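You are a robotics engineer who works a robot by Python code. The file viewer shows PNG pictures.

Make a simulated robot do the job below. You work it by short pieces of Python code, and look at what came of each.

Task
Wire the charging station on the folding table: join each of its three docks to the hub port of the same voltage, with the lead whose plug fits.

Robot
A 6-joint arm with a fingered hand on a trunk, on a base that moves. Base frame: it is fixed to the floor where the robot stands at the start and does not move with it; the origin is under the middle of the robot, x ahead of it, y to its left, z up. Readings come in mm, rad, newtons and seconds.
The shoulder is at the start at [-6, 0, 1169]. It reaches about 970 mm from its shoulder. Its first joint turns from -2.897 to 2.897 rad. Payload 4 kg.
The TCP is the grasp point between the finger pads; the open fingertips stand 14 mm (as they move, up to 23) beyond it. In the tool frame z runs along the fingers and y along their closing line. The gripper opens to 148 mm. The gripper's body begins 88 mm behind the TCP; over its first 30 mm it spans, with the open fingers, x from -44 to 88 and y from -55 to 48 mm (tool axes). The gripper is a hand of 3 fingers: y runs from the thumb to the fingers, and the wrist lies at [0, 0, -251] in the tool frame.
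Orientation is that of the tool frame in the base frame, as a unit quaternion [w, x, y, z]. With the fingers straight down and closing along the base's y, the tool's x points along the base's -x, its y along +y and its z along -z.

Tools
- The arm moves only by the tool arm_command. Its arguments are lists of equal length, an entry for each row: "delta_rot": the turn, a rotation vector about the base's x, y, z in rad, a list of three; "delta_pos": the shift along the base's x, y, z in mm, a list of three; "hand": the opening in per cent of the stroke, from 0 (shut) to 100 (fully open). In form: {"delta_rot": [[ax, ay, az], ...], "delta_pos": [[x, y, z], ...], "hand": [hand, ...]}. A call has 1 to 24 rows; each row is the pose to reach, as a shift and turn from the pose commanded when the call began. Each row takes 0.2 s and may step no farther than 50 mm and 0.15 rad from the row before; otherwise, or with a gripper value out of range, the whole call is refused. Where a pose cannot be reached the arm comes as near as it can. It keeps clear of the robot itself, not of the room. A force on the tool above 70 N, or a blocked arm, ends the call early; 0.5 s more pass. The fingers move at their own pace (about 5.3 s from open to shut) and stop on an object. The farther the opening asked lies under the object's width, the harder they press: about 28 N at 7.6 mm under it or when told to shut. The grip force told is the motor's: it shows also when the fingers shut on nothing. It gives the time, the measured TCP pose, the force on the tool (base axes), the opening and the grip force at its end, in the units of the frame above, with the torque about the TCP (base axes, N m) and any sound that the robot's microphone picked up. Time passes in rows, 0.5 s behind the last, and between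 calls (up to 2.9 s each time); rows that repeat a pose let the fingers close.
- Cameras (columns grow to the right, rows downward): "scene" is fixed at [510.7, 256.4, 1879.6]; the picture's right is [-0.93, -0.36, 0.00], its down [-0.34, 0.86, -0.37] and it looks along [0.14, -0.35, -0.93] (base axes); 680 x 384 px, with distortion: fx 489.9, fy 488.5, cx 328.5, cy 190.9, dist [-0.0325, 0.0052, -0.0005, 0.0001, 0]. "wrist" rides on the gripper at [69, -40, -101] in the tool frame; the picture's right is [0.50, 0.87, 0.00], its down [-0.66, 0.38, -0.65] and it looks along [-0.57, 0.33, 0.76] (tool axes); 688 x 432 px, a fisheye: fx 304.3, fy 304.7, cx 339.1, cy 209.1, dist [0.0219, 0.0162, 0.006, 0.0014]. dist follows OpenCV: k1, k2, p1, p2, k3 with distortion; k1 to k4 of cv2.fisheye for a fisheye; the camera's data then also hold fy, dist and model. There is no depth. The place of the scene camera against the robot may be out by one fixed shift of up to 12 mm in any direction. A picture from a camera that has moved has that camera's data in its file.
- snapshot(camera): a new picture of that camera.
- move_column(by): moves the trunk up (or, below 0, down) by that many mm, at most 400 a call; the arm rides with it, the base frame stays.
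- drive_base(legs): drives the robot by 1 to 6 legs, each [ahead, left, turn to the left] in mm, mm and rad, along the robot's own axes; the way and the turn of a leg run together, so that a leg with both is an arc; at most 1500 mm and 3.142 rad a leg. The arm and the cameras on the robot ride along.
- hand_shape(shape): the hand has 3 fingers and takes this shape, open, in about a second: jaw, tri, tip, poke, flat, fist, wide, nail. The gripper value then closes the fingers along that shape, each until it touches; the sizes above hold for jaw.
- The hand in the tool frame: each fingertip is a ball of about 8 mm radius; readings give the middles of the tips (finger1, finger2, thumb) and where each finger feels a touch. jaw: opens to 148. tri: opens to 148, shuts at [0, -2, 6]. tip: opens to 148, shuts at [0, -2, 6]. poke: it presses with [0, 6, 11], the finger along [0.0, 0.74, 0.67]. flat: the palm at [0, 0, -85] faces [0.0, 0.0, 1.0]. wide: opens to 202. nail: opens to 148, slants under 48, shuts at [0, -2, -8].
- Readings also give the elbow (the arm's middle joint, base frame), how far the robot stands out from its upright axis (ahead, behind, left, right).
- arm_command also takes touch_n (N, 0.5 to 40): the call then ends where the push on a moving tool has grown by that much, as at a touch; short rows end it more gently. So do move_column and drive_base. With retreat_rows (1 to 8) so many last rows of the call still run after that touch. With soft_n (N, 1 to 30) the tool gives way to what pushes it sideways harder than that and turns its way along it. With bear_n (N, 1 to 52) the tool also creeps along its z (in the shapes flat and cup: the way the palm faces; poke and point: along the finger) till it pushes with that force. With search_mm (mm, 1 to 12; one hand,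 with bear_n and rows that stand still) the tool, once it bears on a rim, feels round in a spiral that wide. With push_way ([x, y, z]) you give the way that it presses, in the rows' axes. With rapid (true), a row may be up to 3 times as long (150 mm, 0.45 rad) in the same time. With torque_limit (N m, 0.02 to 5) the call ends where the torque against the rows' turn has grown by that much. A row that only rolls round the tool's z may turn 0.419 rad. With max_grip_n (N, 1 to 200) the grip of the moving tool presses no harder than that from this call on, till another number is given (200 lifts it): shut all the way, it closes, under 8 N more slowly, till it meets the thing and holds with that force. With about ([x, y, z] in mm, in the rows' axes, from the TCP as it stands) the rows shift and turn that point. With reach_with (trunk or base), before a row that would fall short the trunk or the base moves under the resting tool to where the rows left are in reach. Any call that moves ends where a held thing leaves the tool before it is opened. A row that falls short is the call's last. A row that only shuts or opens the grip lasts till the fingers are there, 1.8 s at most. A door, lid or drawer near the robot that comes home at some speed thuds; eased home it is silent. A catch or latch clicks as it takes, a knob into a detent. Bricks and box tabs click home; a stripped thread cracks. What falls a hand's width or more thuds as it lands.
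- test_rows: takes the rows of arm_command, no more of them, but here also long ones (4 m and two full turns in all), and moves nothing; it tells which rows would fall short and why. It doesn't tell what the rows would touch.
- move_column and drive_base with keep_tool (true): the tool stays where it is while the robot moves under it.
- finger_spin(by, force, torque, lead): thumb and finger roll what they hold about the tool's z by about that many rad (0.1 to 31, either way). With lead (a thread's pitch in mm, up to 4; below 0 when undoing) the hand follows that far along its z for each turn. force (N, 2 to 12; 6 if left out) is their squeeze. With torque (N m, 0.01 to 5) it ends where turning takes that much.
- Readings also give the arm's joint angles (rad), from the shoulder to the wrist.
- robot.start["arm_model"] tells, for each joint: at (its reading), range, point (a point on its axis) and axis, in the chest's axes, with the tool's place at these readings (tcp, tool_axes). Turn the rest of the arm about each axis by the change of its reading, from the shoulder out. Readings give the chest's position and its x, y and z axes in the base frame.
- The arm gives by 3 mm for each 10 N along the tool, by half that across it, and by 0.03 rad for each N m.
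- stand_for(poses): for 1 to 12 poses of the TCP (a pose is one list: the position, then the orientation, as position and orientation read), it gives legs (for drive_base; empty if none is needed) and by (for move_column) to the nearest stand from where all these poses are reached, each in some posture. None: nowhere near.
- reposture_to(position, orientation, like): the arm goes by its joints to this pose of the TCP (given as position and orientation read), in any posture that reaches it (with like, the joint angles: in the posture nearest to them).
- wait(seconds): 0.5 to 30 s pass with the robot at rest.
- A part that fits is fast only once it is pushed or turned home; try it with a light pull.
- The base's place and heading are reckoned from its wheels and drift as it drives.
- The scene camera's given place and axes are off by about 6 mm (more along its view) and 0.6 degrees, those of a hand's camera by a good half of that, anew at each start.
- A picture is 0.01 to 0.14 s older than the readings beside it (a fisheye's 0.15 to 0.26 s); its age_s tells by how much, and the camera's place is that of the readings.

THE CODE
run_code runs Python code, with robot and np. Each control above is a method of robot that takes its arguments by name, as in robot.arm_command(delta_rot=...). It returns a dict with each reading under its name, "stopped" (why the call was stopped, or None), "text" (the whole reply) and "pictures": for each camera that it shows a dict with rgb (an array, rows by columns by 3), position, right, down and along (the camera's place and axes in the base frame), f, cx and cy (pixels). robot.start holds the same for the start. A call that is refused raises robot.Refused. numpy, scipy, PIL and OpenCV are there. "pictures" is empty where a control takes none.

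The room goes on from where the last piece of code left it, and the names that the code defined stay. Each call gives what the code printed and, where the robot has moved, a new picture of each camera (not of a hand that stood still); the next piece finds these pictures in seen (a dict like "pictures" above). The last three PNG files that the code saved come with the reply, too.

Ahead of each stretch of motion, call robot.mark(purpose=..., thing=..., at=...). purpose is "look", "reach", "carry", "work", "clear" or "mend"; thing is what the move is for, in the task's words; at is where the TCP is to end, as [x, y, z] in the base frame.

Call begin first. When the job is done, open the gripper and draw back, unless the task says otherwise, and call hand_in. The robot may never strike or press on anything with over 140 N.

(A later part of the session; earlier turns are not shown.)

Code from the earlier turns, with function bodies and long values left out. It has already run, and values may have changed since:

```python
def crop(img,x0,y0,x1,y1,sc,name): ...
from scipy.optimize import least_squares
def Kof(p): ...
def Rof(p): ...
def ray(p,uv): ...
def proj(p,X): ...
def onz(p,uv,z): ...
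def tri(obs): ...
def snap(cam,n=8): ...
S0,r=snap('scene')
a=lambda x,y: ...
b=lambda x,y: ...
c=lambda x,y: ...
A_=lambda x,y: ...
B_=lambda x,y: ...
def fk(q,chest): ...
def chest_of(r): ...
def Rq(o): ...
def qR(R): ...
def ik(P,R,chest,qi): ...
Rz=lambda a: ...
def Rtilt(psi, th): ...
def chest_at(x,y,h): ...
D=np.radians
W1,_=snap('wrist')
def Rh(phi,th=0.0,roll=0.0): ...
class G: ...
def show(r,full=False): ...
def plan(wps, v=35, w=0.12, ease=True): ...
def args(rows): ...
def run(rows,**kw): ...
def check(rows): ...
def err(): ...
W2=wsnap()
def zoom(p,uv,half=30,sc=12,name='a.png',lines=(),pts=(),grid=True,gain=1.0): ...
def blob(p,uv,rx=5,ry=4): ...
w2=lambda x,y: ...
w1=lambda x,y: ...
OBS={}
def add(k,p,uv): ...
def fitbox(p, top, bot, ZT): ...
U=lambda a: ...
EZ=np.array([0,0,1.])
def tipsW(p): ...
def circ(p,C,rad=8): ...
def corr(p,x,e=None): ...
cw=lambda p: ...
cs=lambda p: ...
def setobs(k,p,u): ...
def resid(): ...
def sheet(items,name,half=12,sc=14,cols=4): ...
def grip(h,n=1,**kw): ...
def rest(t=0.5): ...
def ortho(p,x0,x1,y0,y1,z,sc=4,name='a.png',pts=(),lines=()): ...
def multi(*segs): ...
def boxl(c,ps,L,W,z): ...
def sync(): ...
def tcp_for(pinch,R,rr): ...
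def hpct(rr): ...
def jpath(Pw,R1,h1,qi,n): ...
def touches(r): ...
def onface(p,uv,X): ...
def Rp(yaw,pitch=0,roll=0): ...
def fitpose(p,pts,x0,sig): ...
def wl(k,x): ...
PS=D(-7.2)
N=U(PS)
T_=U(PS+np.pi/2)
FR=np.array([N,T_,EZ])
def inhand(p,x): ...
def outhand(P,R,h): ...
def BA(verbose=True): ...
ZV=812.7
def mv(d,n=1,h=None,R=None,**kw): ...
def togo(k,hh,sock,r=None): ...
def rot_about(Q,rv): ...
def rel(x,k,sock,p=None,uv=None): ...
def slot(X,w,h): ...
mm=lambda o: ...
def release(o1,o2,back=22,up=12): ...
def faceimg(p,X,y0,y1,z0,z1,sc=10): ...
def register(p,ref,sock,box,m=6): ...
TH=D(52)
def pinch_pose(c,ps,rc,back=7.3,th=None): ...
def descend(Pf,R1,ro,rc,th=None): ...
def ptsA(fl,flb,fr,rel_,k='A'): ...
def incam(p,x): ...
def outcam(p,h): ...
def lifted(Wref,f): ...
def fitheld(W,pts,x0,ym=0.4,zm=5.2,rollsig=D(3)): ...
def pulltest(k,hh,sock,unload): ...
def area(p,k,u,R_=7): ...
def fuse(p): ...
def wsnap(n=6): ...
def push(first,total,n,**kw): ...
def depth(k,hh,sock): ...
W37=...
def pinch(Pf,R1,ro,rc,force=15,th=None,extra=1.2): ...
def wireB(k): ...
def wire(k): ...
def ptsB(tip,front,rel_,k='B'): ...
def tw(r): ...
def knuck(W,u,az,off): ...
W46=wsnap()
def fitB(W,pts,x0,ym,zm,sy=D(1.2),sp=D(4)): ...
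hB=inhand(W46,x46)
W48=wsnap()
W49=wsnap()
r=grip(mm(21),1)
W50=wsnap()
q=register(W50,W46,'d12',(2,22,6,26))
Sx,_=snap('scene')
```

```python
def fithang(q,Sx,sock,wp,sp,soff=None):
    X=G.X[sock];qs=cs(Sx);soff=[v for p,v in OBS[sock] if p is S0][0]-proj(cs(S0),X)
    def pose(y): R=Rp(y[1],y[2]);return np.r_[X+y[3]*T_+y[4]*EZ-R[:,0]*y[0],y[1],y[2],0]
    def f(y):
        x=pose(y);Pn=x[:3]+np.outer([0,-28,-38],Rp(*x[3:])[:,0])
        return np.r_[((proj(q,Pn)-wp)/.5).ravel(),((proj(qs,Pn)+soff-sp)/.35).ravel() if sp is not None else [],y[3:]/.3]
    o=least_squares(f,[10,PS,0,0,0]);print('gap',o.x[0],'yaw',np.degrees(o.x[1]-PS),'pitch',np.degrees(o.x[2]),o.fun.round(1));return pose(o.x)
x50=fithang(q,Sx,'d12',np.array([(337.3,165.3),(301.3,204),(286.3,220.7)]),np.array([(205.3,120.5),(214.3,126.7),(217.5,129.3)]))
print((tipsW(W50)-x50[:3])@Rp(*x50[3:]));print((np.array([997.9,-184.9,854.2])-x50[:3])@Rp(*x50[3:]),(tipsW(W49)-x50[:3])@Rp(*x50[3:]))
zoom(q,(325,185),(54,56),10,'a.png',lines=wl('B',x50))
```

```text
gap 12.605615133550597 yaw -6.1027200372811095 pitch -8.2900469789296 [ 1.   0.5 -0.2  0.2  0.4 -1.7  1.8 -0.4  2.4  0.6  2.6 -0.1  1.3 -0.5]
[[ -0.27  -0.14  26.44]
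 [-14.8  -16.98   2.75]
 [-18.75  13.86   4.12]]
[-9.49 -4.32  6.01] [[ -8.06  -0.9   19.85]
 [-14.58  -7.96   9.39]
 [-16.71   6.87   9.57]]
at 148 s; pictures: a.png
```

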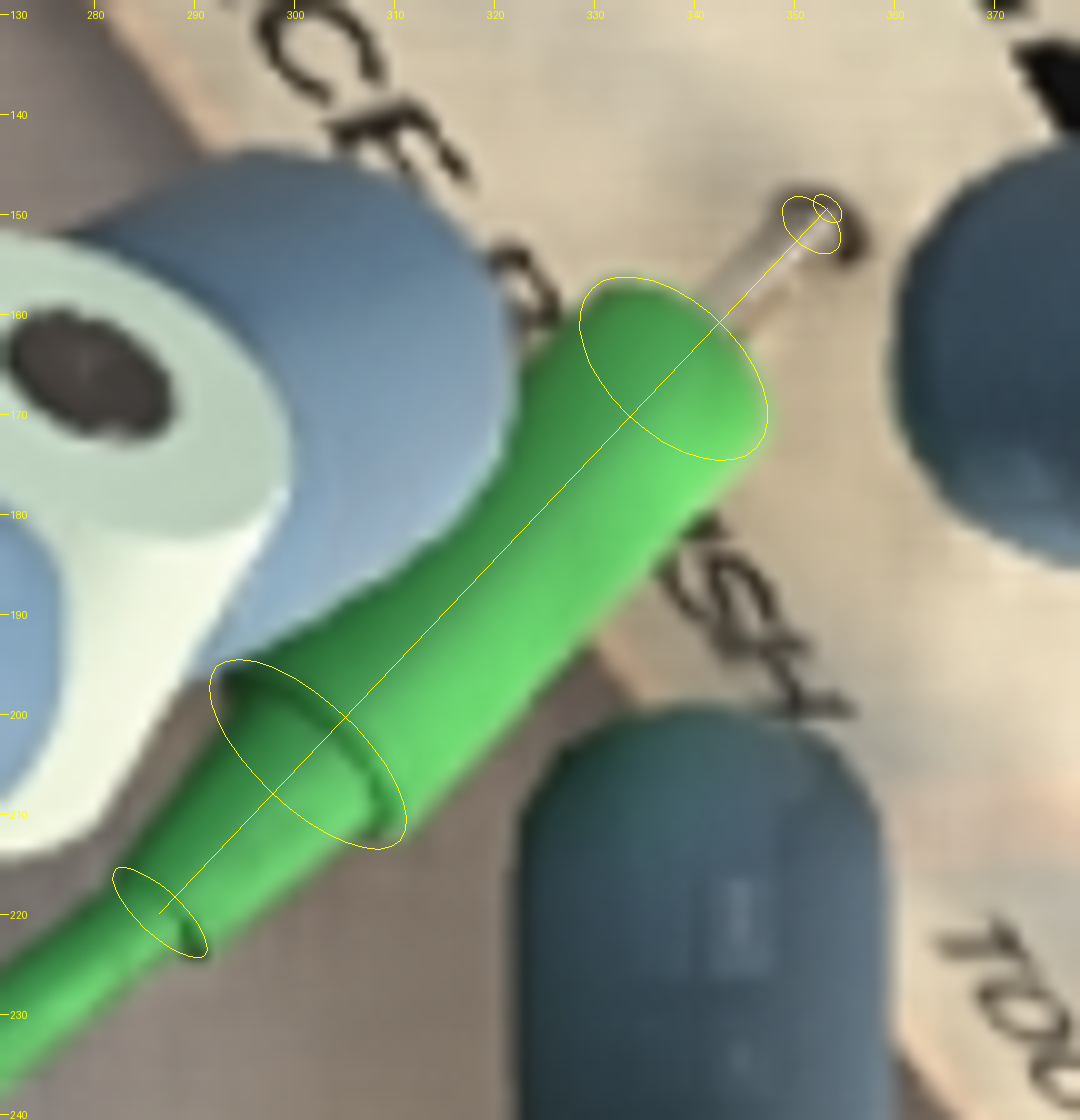

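```python
Cc=x50[:3]+Rp(*x50[3:])@[-19.5,0.4,0.7];R1=Rh(PS-D(4),D(70))
e=W50['P']-G.P;print('err',e)
Pt=Cc-R1@[0,0,5.5]+EZ*0.8-e;print(FR@(Pt-G.P))
d=Pt-G.P
rows=plan([(G.P+d*[.5,.8,.25],Rh(PS-D(1),D(65),D(1)),G.h),(Pt,R1,G.h)],v=3,w=.04)
r=run(rows);rest();show(G.r);print(touches(G.r))
W51=wsnap();q=register(W51,W46,'d12',(8,26,6,26))
print((tipsW(W51)-x50[:3])@Rp(*x50[3:]))
zoom(q,(335,185),(54,56),10,'a.png',lines=wl('B',x50))
```

```text
err [ 0.47 -0.07 -0.88]
[ -6.36   2.72 -11.8 ]
time: 150.4
position: [985.2, -177.6, 850.8]
orientation: [0.203, 0.807, 0.133, 0.538]
wrist_force: [0.0, 0.6, 0.5]
mean force: [0.49, -0.33, -0.4]
torque: [0.02, 0.02, 0.03]
grip_width: 19.7
gripper_force: 0.1
fingertips: [[16.4, 9.0, 5.9], [-16.1, 8.9, 6.2], [-0.8, -18.2, 6.0]]
joint angles: [0.414, 1.124, 0.0, 1.848, -0.232, -1.126, 1.1]
chest position: [326.3, 48.5, 1170.8]
[]
register 0.99 0.6 0.5
[[ -9.78   0.1   18.23]
 [-22.21 -16.39  -6.87]
 [-23.61  14.7   -6.9 ]]
at 150 s; pictures: scene, wrist, a.png
```

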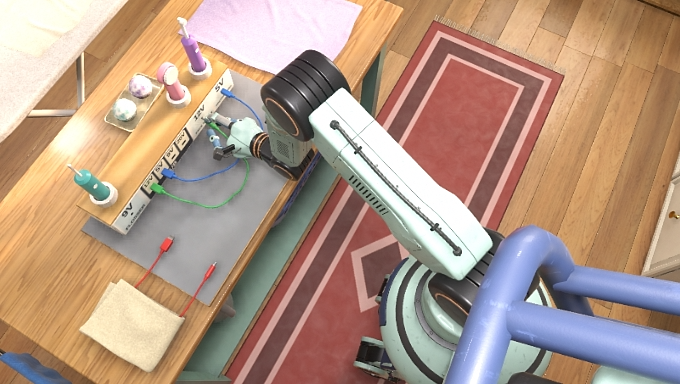

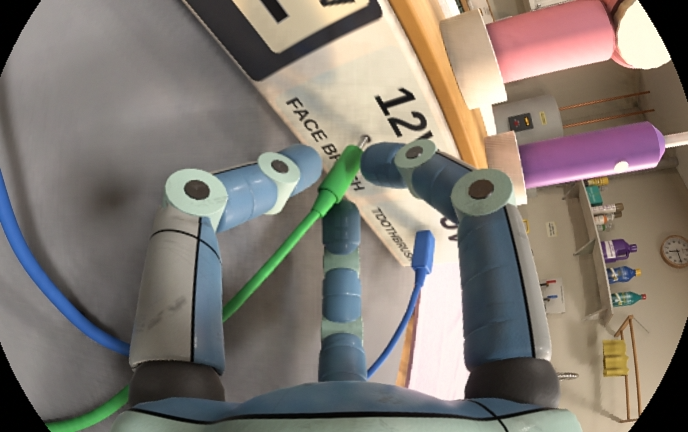

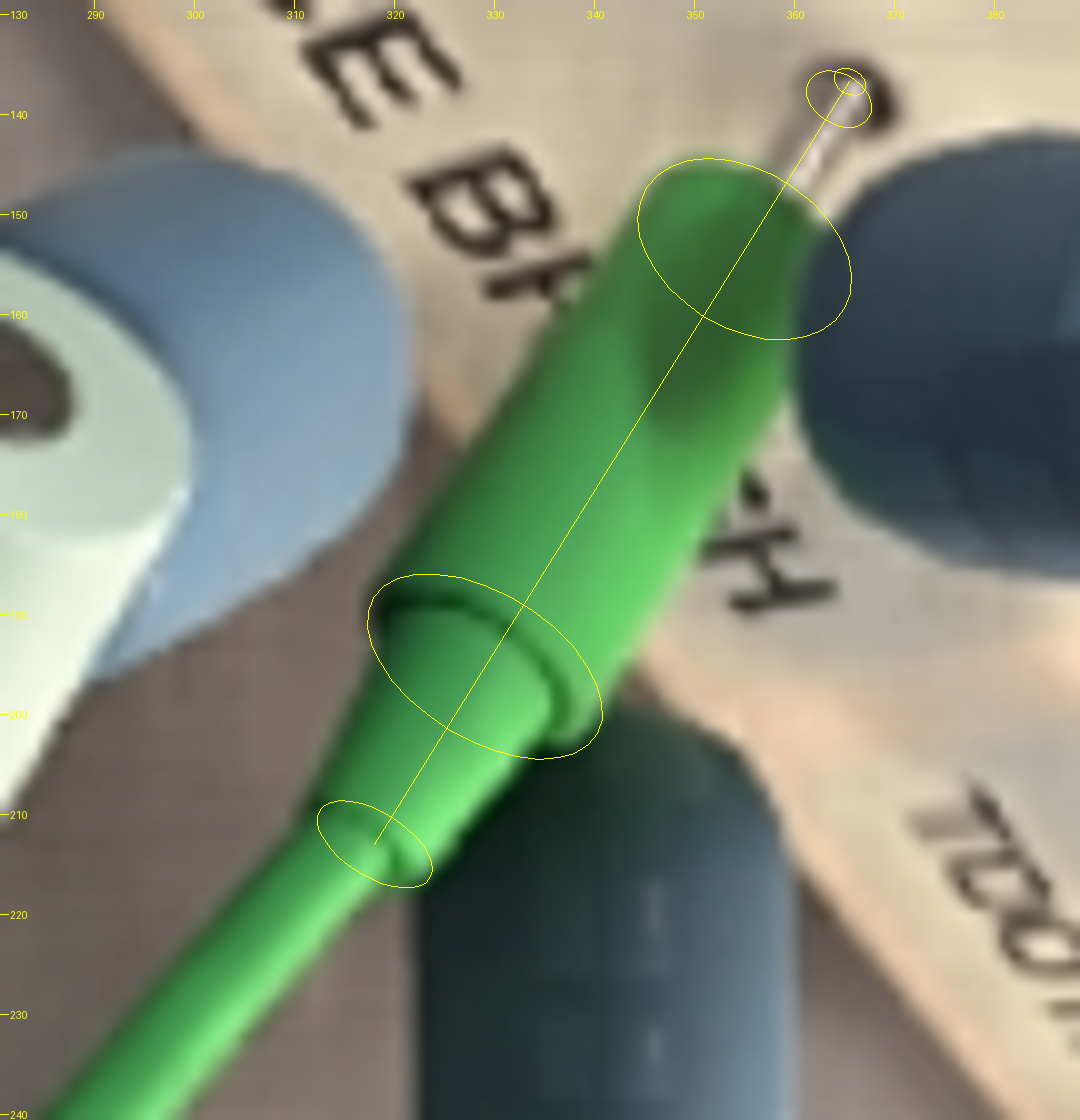

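```python
P=G.P.copy();R=G.R
r=run([(P+T_*.8+N*.5,R,mm(14)),(P+T_*.8+N*1.2,R,0),(P+T_*.8+N*1.2,R,0),(P+T_*.8+N*1.2,R,0)],max_grip_n=16);rest();show(G.r);print(touches(G.r))
W52=wsnap();q=register(W52,W46,'d12',(2,24,6,26))
print((tipsW(W52)-x50[:3])@Rp(*x50[3:]))
zoom(q,(335,185),(54,56),10,'a.png',lines=wl('B',x50))
Sx,_=snap('scene');zoom(cs(Sx),(214,128),24,18,'b.png',pts=[G.X['d12']],lines=[np.array([G.X['d12'],G.X['d12']-N*60])])
```

```text
time: 152.2
position: [985.3, -177.4, 849.4]
orientation: [0.205, 0.806, 0.133, 0.539]
wrist_force: [-2.8, 0.7, 1.3]
mean force: [-2.38, 0.16, 2.94]
torque: [-0.01, -0.09, 0.0]
grip_width: 15.3
gripper_force: 15.5
fingertips: [[8.5, 5.3, 3.9], [-8.6, 5.0, 2.6], [0.6, -12.5, 3.5]]
touch: [[7.3, 3.2, 10.0], [-6.1, 2.0, 3.0], [0.4, -6.9, 3.4]]
joint angles: [0.41, 1.127, 0.0, 1.845, -0.23, -1.129, 1.1]
chest position: [325.8, 48.6, 1170.8]
[array([ 997.3, -178.9,  853.5]), array([ 985.7, -182.4,  844.4]), array([ 988.6, -171.8,  845.3])]
register 0.99 0.4 -0.5
[[-15.61   0.01  11.17]
 [-23.47  -8.53  -1.46]
 [-23.7   11.23  -2.54]]
at 152 s; pictures: scene, wrist, a.png, b.png
```

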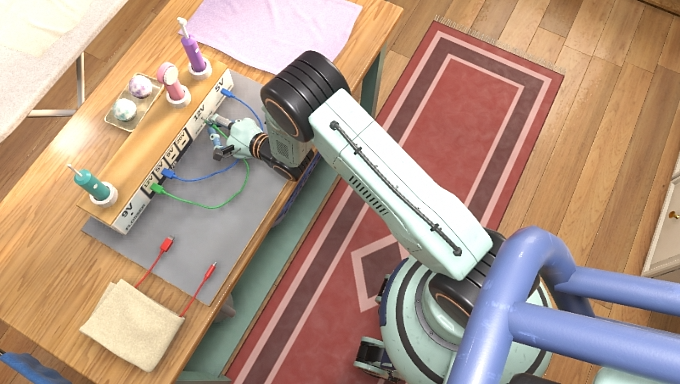

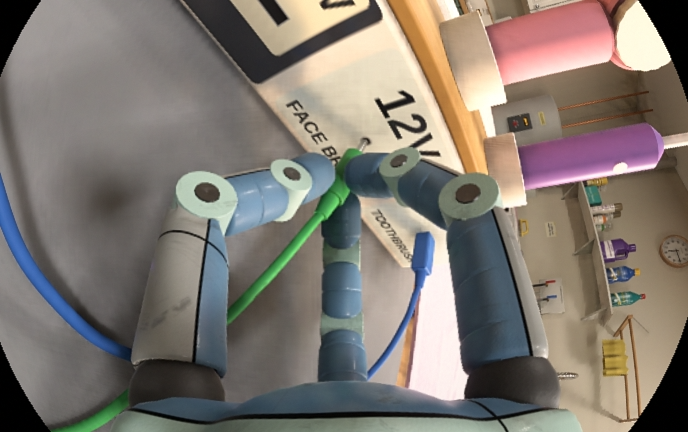

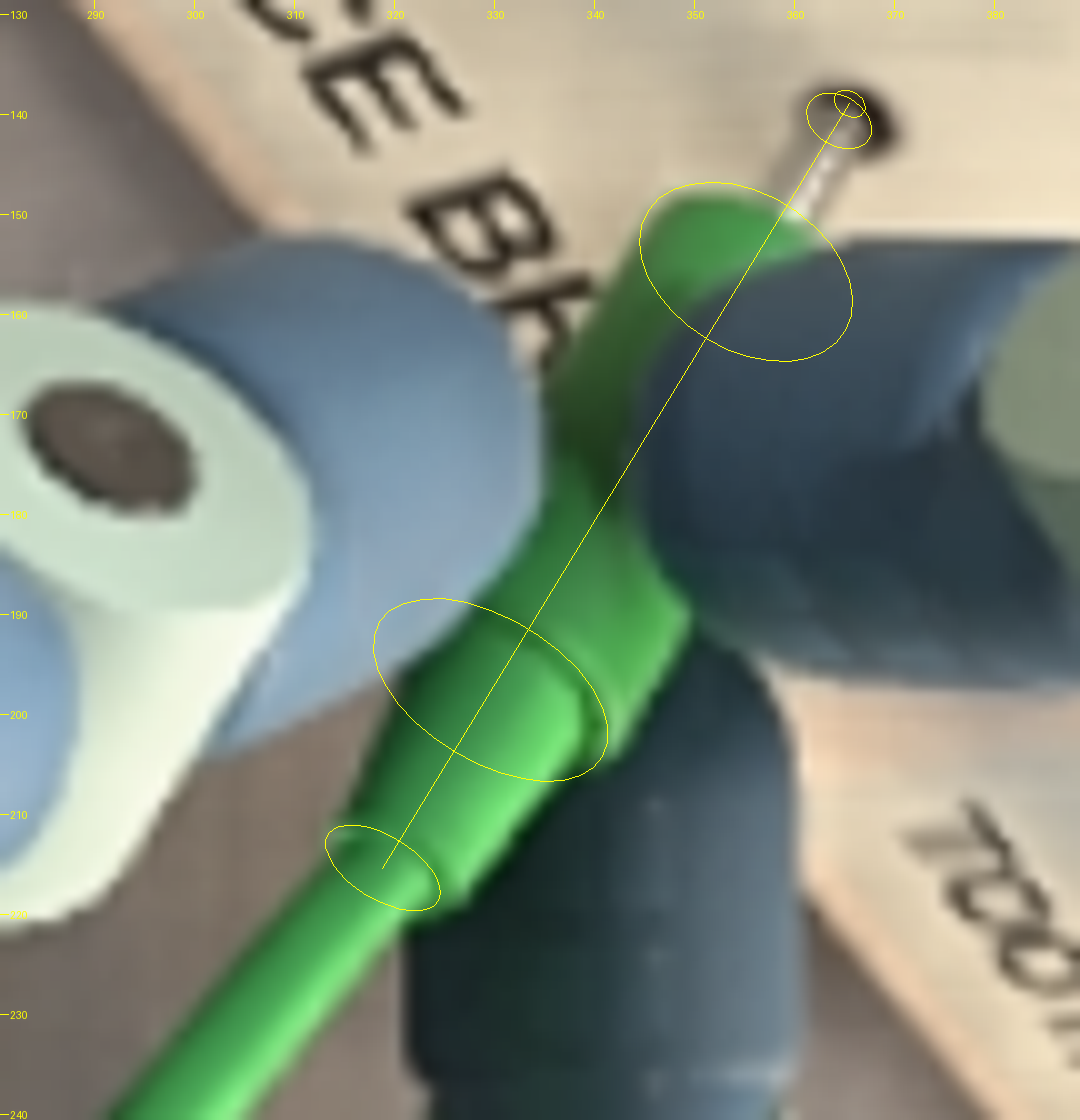

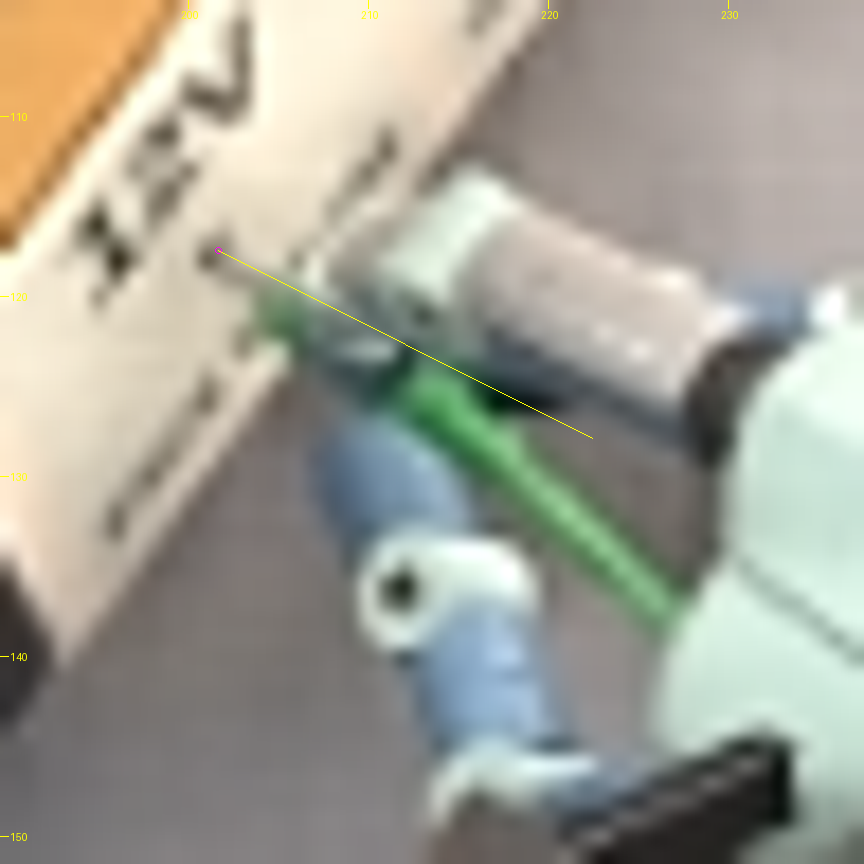

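```python
d,Rn=rot_about(G.X['d12'],[0,D(5.5),D(4.5)])
d=d+EZ*1.3-N*0.6
r=mv(FR@d,3,R=Rn);rest();show(G.r);print('F',FR@np.array(G.r['mean force']));print([None if t is None else FR@(t-G.X['d12']) for t in touches(G.r)])
W53=wsnap();q=register(W53,W46,'d12',(2,24,6,26))
print((tipsW(W53)-G.X['d12'])@FR.T)
zoom(q,(335,185),(54,56),10,'a.png',lines=wl('B',np.r_[G.X['d12']-N*12.8,PS,0,0]))
Sx,_=snap('scene');zoom(cs(Sx),(214,128),24,18,'b.png',pts=[G.X['d12']],lines=[np.array([G.X['d12'],G.X['d12']-N*60])])
```

```text
time: 153.7
position: [984.8, -179.5, 855.0]
orientation: [0.171, 0.827, 0.169, 0.509]
wrist_force: [-1.3, -0.8, 1.7]
mean force: [-1.49, 0.19, 1.29]
torque: [-0.03, -0.06, 0.0]
grip_width: 15.3
gripper_force: 16.2
fingertips: [[8.5, 5.3, 3.9], [-8.6, 5.0, 2.6], [0.6, -12.5, 3.5]]
touch: [[5.8, 1.3, 8.3], [-5.9, 2.4, 2.7], [-0.1, -7.2, 3.1]]
joint angles: [0.45, 1.068, 0.0, 1.843, -0.375, -0.983, 1.145]
chest position: [326.0, 48.5, 1170.8]
F [-1.5   0.    1.29]
[array([-26.79,   4.07,   5.02]), array([-35.9 ,  -2.82,  -1.28]), array([-35.5 ,   8.41,  -1.28])]
register 0.99 0.1 -0.7
[[-29.23   1.53  10.81]
 [-36.71  -6.82  -2.17]
 [-36.31  12.94  -3.3 ]]
at 154 s; pictures: scene, wrist, a.png, b.png
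```

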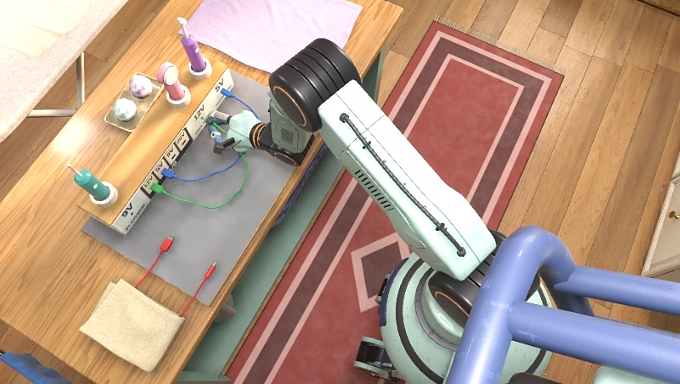

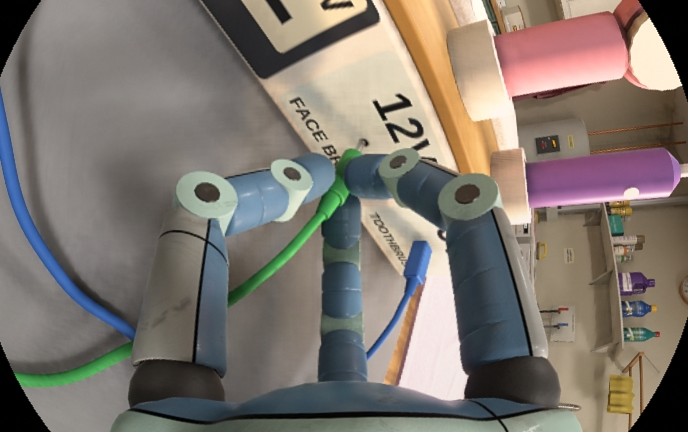

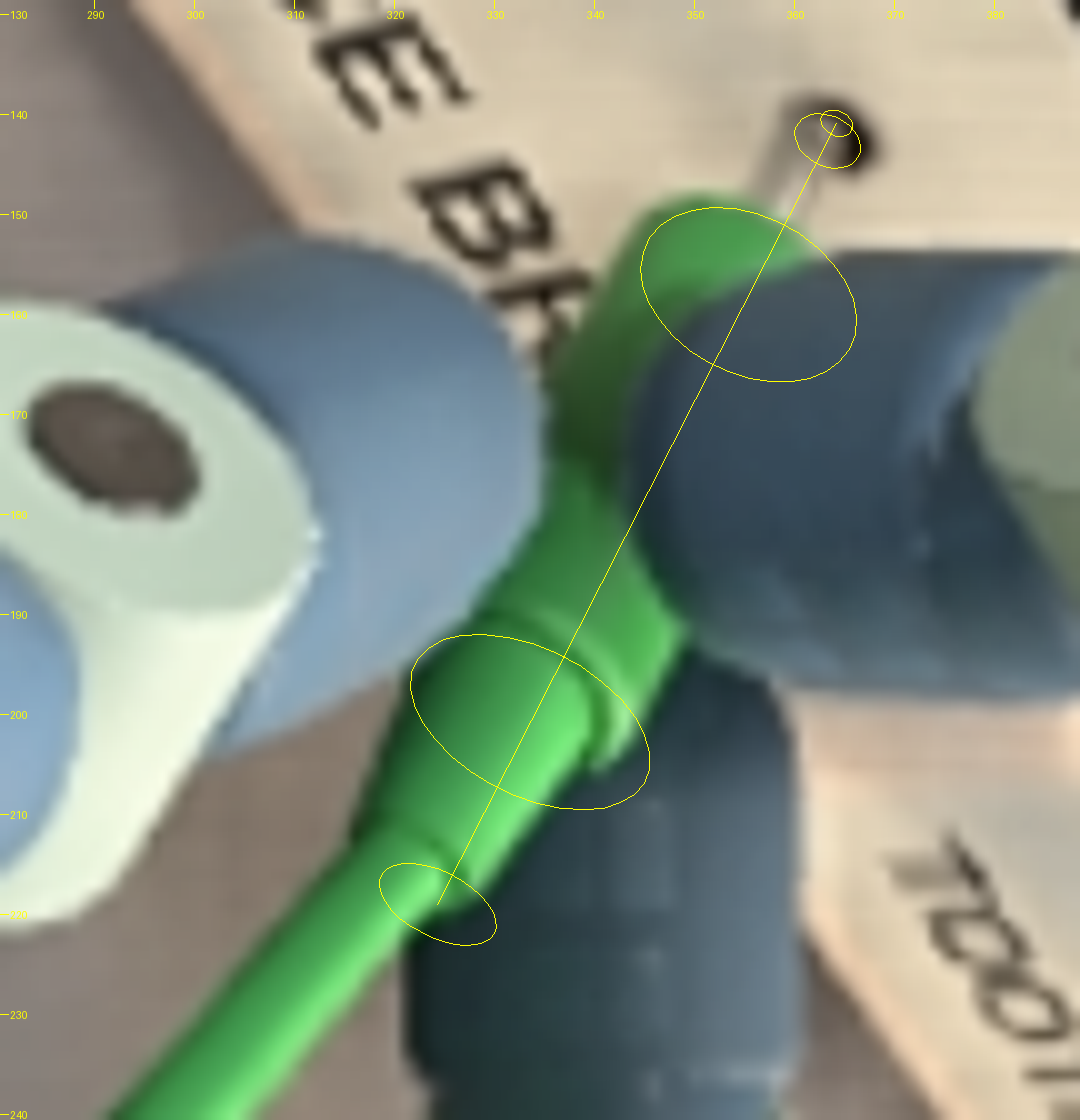

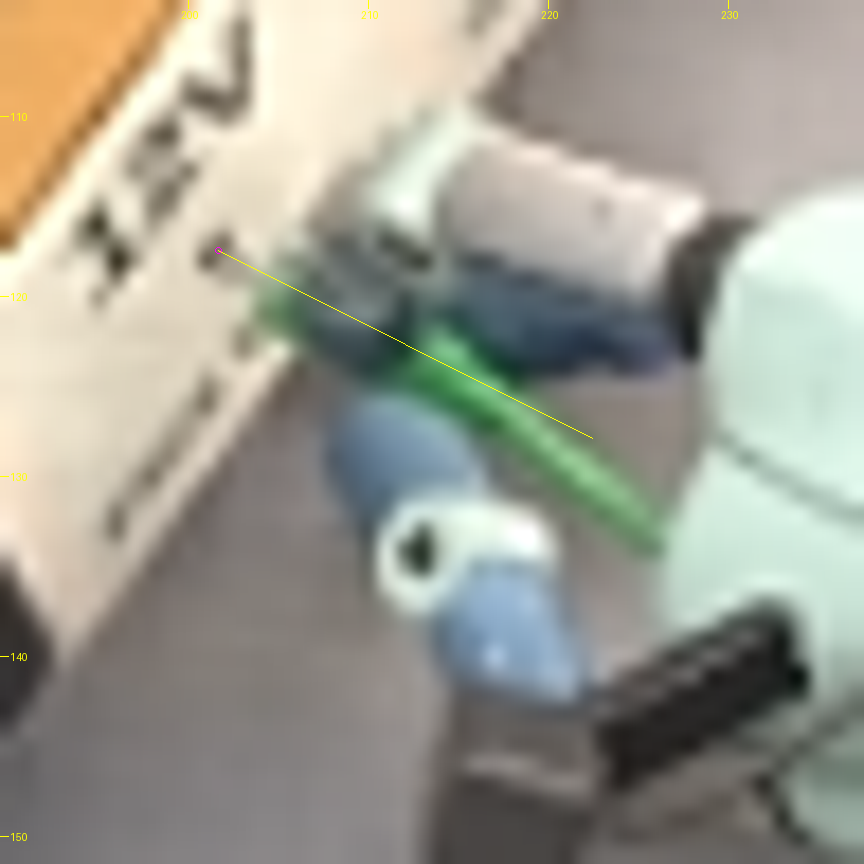

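```python
P0=W53['P'].copy()
r=push([0,-2.2,1.0],11,11,touch_n=9,max_grip_n=20);show(r);print('moved',FR@(np.array(r['position'])-P0),'F',FR@np.array(r['wrist_force']));print([None if t is None else FR@(t-G.X['d12']) for t in touches(G.r)])
W54=wsnap();q=register(W54,W46,'d12',(2,24,6,26))
zoom(q,(335,185),(54,56),10,'a.png',lines=wl('B',np.r_[G.X['d12'],PS,0,0])[:1]+[np.array([G.X['d12'],G.X['d12']-N*50])])
```

```text
STOPPED: stopped in row 8: the force on the tool changed by as much as was asked; the commanded pose now lies on the row's line, as far along as the tool got
time: 155.8
position: [986.6, -182.1, 856.9]
orientation: [0.17, 0.825, 0.169, 0.511]
wrist_force: [0.2, 0.7, 3.5]
torque: [-0.01, -0.12, 0.02]
grip_width: 15.0
gripper_force: 19.6
fingertips: [[8.4, 4.7, 3.6], [-8.6, 5.0, 2.6], [0.6, -12.5, 3.5]]
touch: [[5.4, 2.1, 10.5], [-5.7, 0.4, 3.4], [-0.5, -7.2, 2.9]]
joint angles: [0.456, 1.068, 0.0, 1.838, -0.382, -0.981, 1.148]
joints allow a turn about the tool's z of: [1.745, -4.014]
chest position: [325.9, 48.7, 1170.8]
stopped in row 8: the force on the tool changed by as much as was asked; the commanded pose now lies on the row's line, as far along as the tool got
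moved [ 2.38 -1.96  1.92] F [0.11 0.72 3.5 ]
[array([-22.65,   0.86,   6.12]), array([-33.51,  -3.33,  -0.38]), array([-33.76,   5.81,   0.42])]
register 0.99 -0.2 -0.4
at 156 s; pictures: scene, wrist, a.png
```

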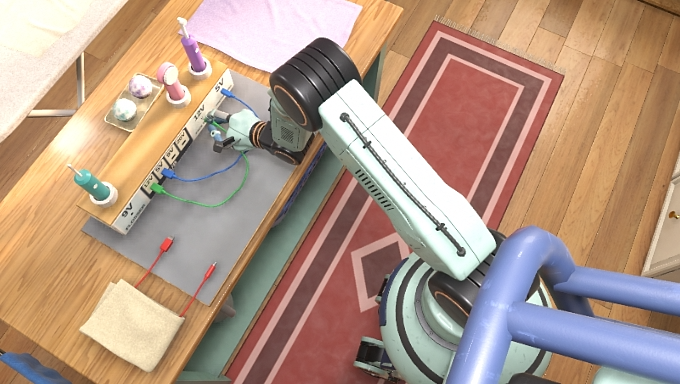

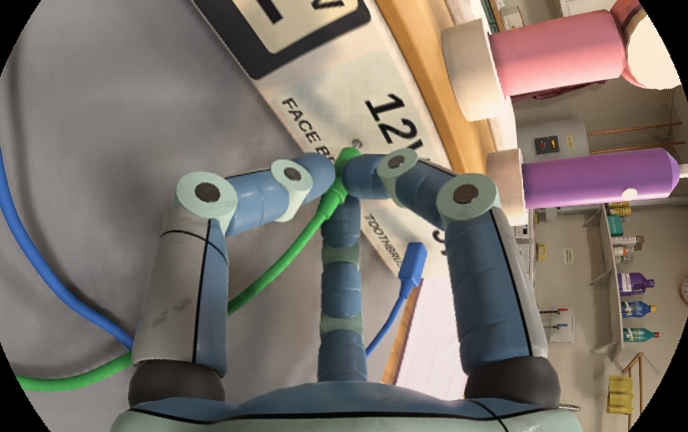

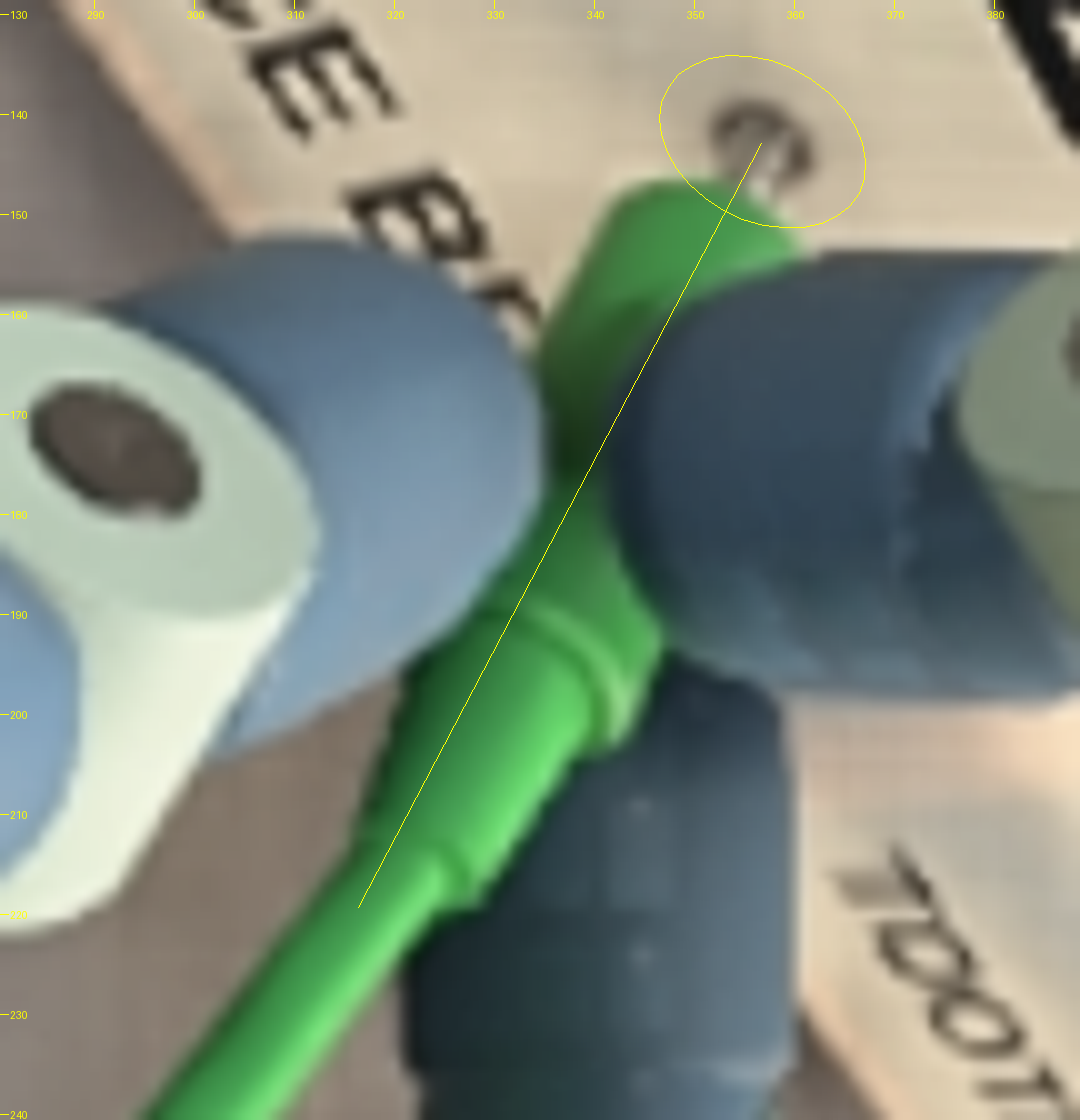

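```python
r=push([1,0,-0.5],17,14,touch_n=17);show(r);print('moved',FR@(np.array(r['position'])-P0),'F',FR@np.array(r['wrist_force']));print([None if t is None else FR@(t-G.X['d12']) for t in touches(G.r)])
W55=wsnap();q=register(W55,W46,'d12',(6,24,6,26))
zoom(q,(335,185),(54,56),10,'a.png',lines=wl('B',np.r_[G.X['d12'],PS,0,0])[:3])
```

```text
time: 159.2
position: [998.5, -184.2, 856.9]
orientation: [0.17, 0.826, 0.168, 0.51]
wrist_force: [-11.6, 1.8, 5.2]
torque: [0.03, -0.07, 0.04]
grip_width: 15.2
gripper_force: 20.0
fingertips: [[7.9, 3.9, 2.8], [-9.7, 3.3, 3.3], [0.6, -12.5, 3.5]]
touch: [[5.7, 2.6, 10.2], [-5.3, 0.2, 3.0], [-0.1, -8.3, 3.1]]
joint angles: [0.447, 1.077, 0.0, 1.792, -0.38, -0.946, 1.164]
joints allow a turn about the tool's z of: [1.745, -4.189]
chest position: [325.1, 48.7, 1172.2]
heard: snap
moved [14.45 -2.56  1.92] F [-11.73   0.33   5.2 ]
[array([-10.65,  -0.04,   6.72]), array([-21.69,  -3.55,   0.02]), array([-21.54,   6.45,   0.22])]
register 0.95 0.6 0.4
at 159 s; pictures: scene, wrist, a.png
```

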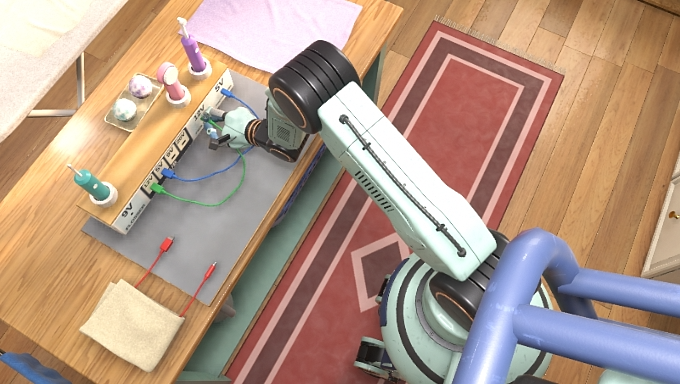

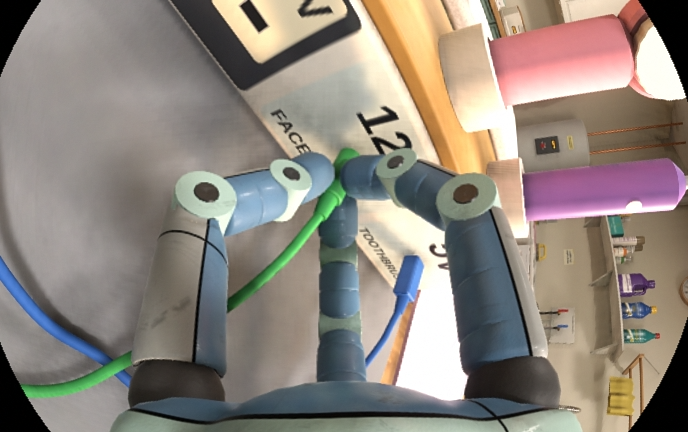

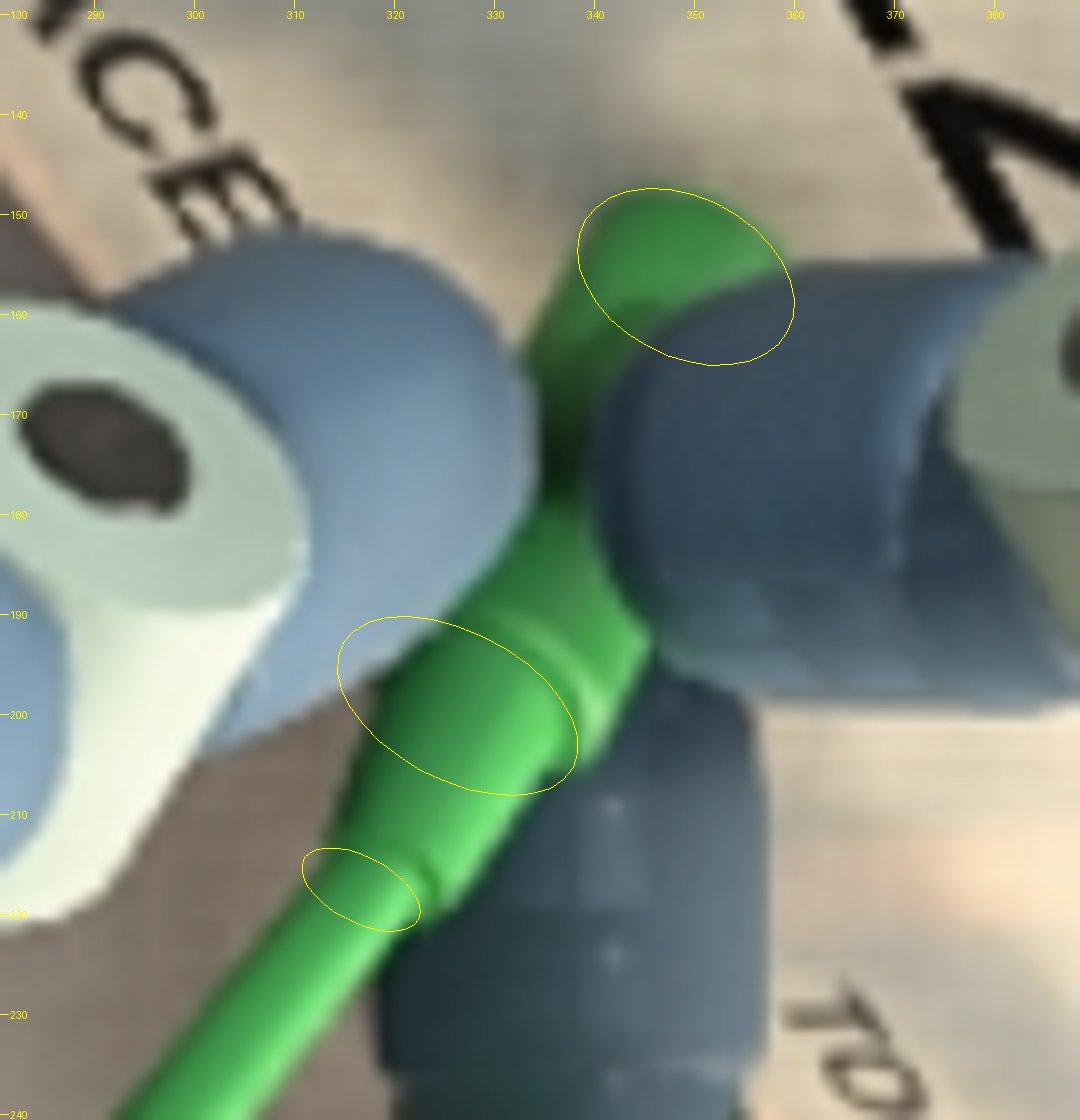

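```python
r=pulltest('B',hB,'d12',5.0)
def releaseB():
    P=G.P.copy();R=G.R
    return run([(P,R,mm(17)),(P-N*2+EZ*1,R,mm(21)),(P-N*5+EZ*5,R,mm(24)),(P-N*10+EZ*14,R,mm(25)),(P-N*24+EZ*30,R,mm(26))])
if r['stopped'] or (FR@np.array(r['wrist_force']))[0]>1.2:
    robot.mark(purpose="clear",thing="green lead's plug in the 12V dock",at=(G.P-N*24+EZ*30).tolist())
    r=releaseB();show(r)
    W56=wsnap();q=register(W56,W46,'d12',(-4,24,6,26))
    zoom(q,(335,135),(40,40),10,'a.png',lines=wl('B',np.r_[G.X['d12'],PS,0,0])[:3])
    Sx,_=snap('scene');ortho(cs(Sx),780,1100,-120,400,ZV+5,2.5,'b.png')
    ortho(cw(W37),900,1010,70,180,ZV+9.7,8,'c.png')
```

```text
to go [-14.22   1.59   4.23] ypr [-0.44 -4.56 -2.04] F [-4.65  0.92  4.7 ]
STOPPED: stopped in row 4: the force on the tool changed by as much as was asked; the commanded pose now lies on the row's line, as far along as the tool got
to go [-13.89   1.67   4.17] ypr [-0.35 -4.95 -1.97] F [-0.93  0.99  3.2 ]
[]
time: 162.9
position: [972.4, -180.2, 885.3]
orientation: [0.171, 0.827, 0.17, 0.508]
wrist_force: [-0.5, 0.1, 0.7]
torque: [0.0, 0.05, 0.02]
grip_width: 25.0
gripper_force: 0.0
fingertips: [[16.7, 10.2, 6.1], [-17.0, 10.1, 5.9], [-0.2, -19.7, 4.6]]
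joint angles: [0.464, 0.981, 0.0, 1.925, -0.391, -0.979, 1.148]
joints allow a turn about the tool's z of: [1.745, -4.014]
chest position: [327.4, 48.7, 1171.5]
register 0.99 -0.3 -0.5
at 163 s; pictures: scene, wrist, a.png, b.png, c.png
```

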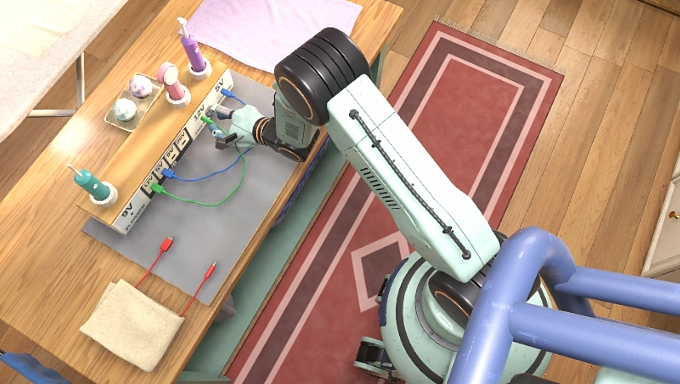

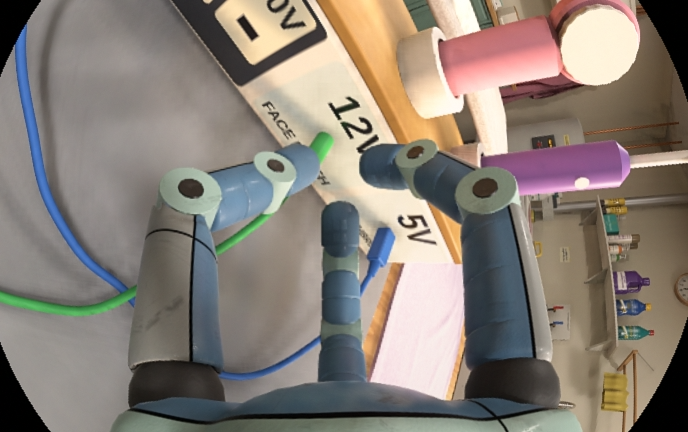

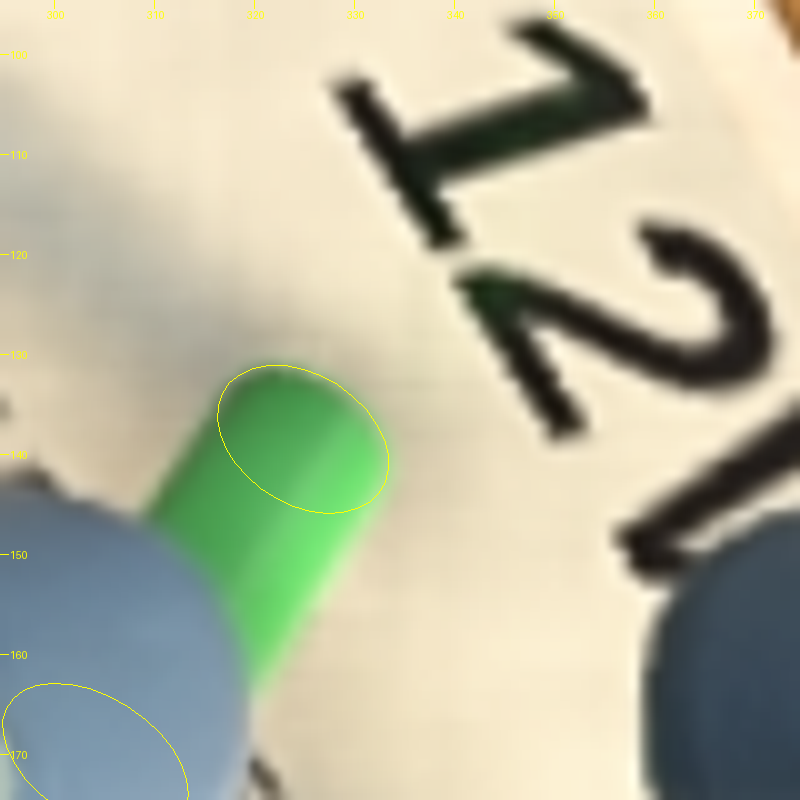

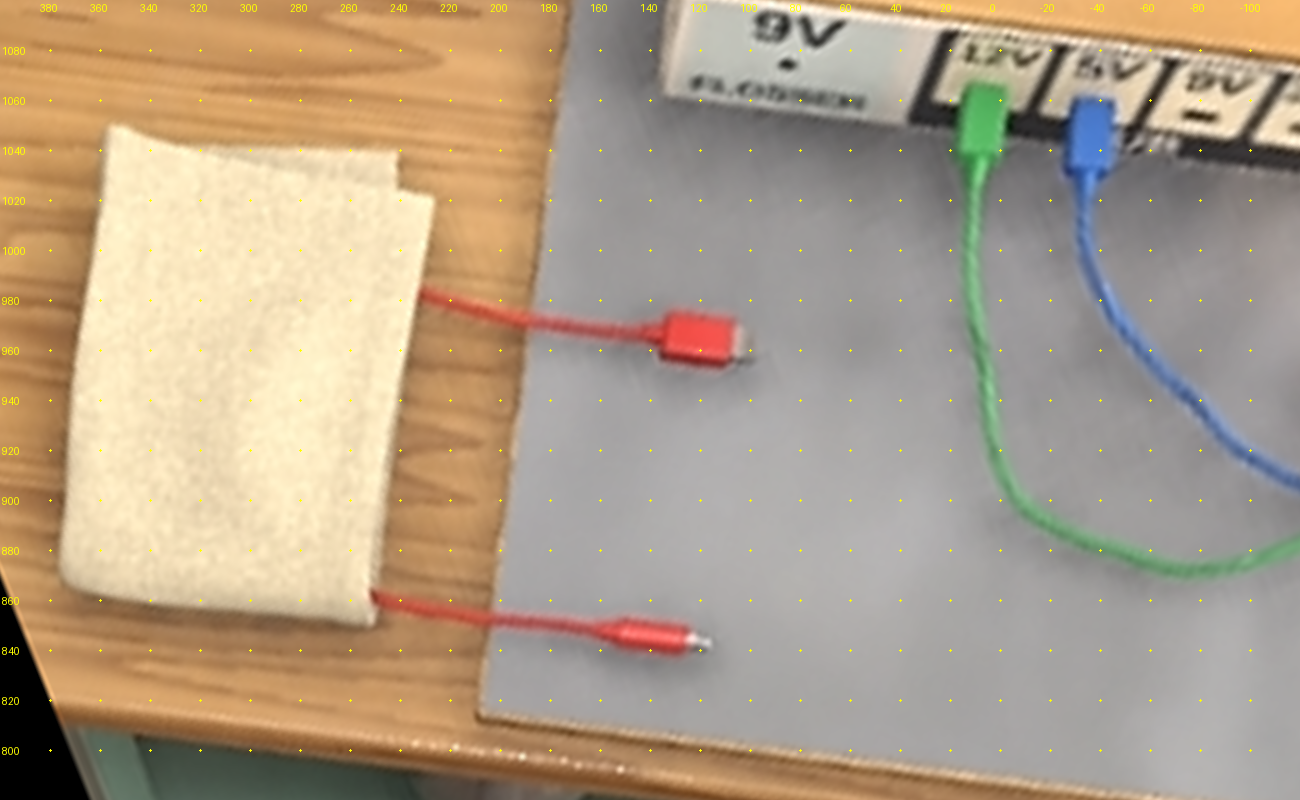

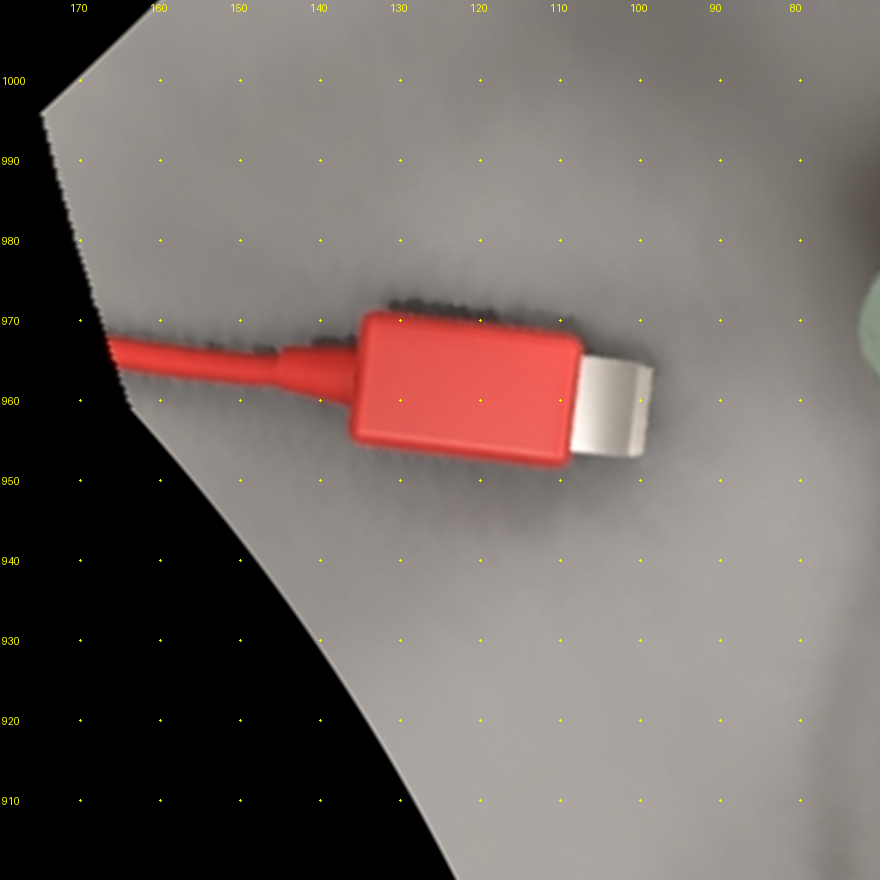

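```python
print('cord at cloth',tri([(cw(W2),(654,262.7)),(cs(S0),B_(460,470)),(cw(W1),w1(1022,604))]),tri([(cs(S0),B_(775,675)),(cw(W1),w1(1146,530))]))
print('cloth corners',tri([(cs(S0),B_(360,412)),(cw(W1),w1(986,637))]),tri([(cs(S0),B_(803,685)),(cw(W1),w1(1152,520))]))
print('cord mid',tri([(cw(W2),(637,259.7)),(cs(S0),B_(560,355))]))
zoom(W1,(470,295),(45,35),12,'a.png')
cA=np.array([961.5,121.6,0]);psA=D(-97)
Pf,R1=pinch_pose(cA,psA,15.6,back=7)
for base in [(376,182,0),(390,170,0)]:
    ch=chest_at(*base);print(base)
    for nm,P,R,qi in [('rA',Pf,R1,[-.3,1.3,0,1,2.2,-1.4,.5]),('h9',G.X['h9']-N*20+EZ*15,Rh(PS,TH),[.4,.9,0,1.8,-.5,-.6,1.2]),('d9',G.X['d9']-N*20+EZ*8,Rh(PS,D(65)),[.1,.9,0,1.8,0,-.9,1.1])]:
        print(nm,ik(P,R,ch,qi))
```

```text
cord at cloth (array([979.16, 231.06, 818.23]), [2.9, 2.1, 3.0]) (array([860.76, 250.57, 815.73]), [0.5, 0.5])
cloth corners (array([1019.21,  225.98,  824.15]), [2.1, 2.1]) (array([852.53, 250.04, 812.15]), [0.5, 0.5])
cord mid (array([970.33, 187.48, 815.14]), [0.9, 0.9])
(376, 182, 0)
rA (array([-0.22,  1.25,  0.  ,  1.13,  2.24, -1.28,  0.37]), 4.2547544794127783e-07)
h9 (array([ 0.46,  0.96,  0.  ,  1.77, -0.52, -0.6 ,  1.3 ]), 3.559995011686065e-07)
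d9 (array([ 0.14,  1.04,  0.  ,  1.9 , -0.02, -1.  ,  1.06]), 2.799810589653433e-07)
(390, 170, 0)
rA (array([-0.25,  1.23,  0.  ,  1.19,  2.25, -1.26,  0.41]), 5.7187163257877e-07)
h9 (array([ 0.46,  0.94,  0.  ,  1.83, -0.48, -0.64,  1.26]), 1.1387768482591389e-07)
d9 (array([ 0.12,  1.03,  0.  ,  1.95,  0.01, -1.04,  1.06]), 3.633911750695082e-07)
at 163 s; pictures: a.png
```

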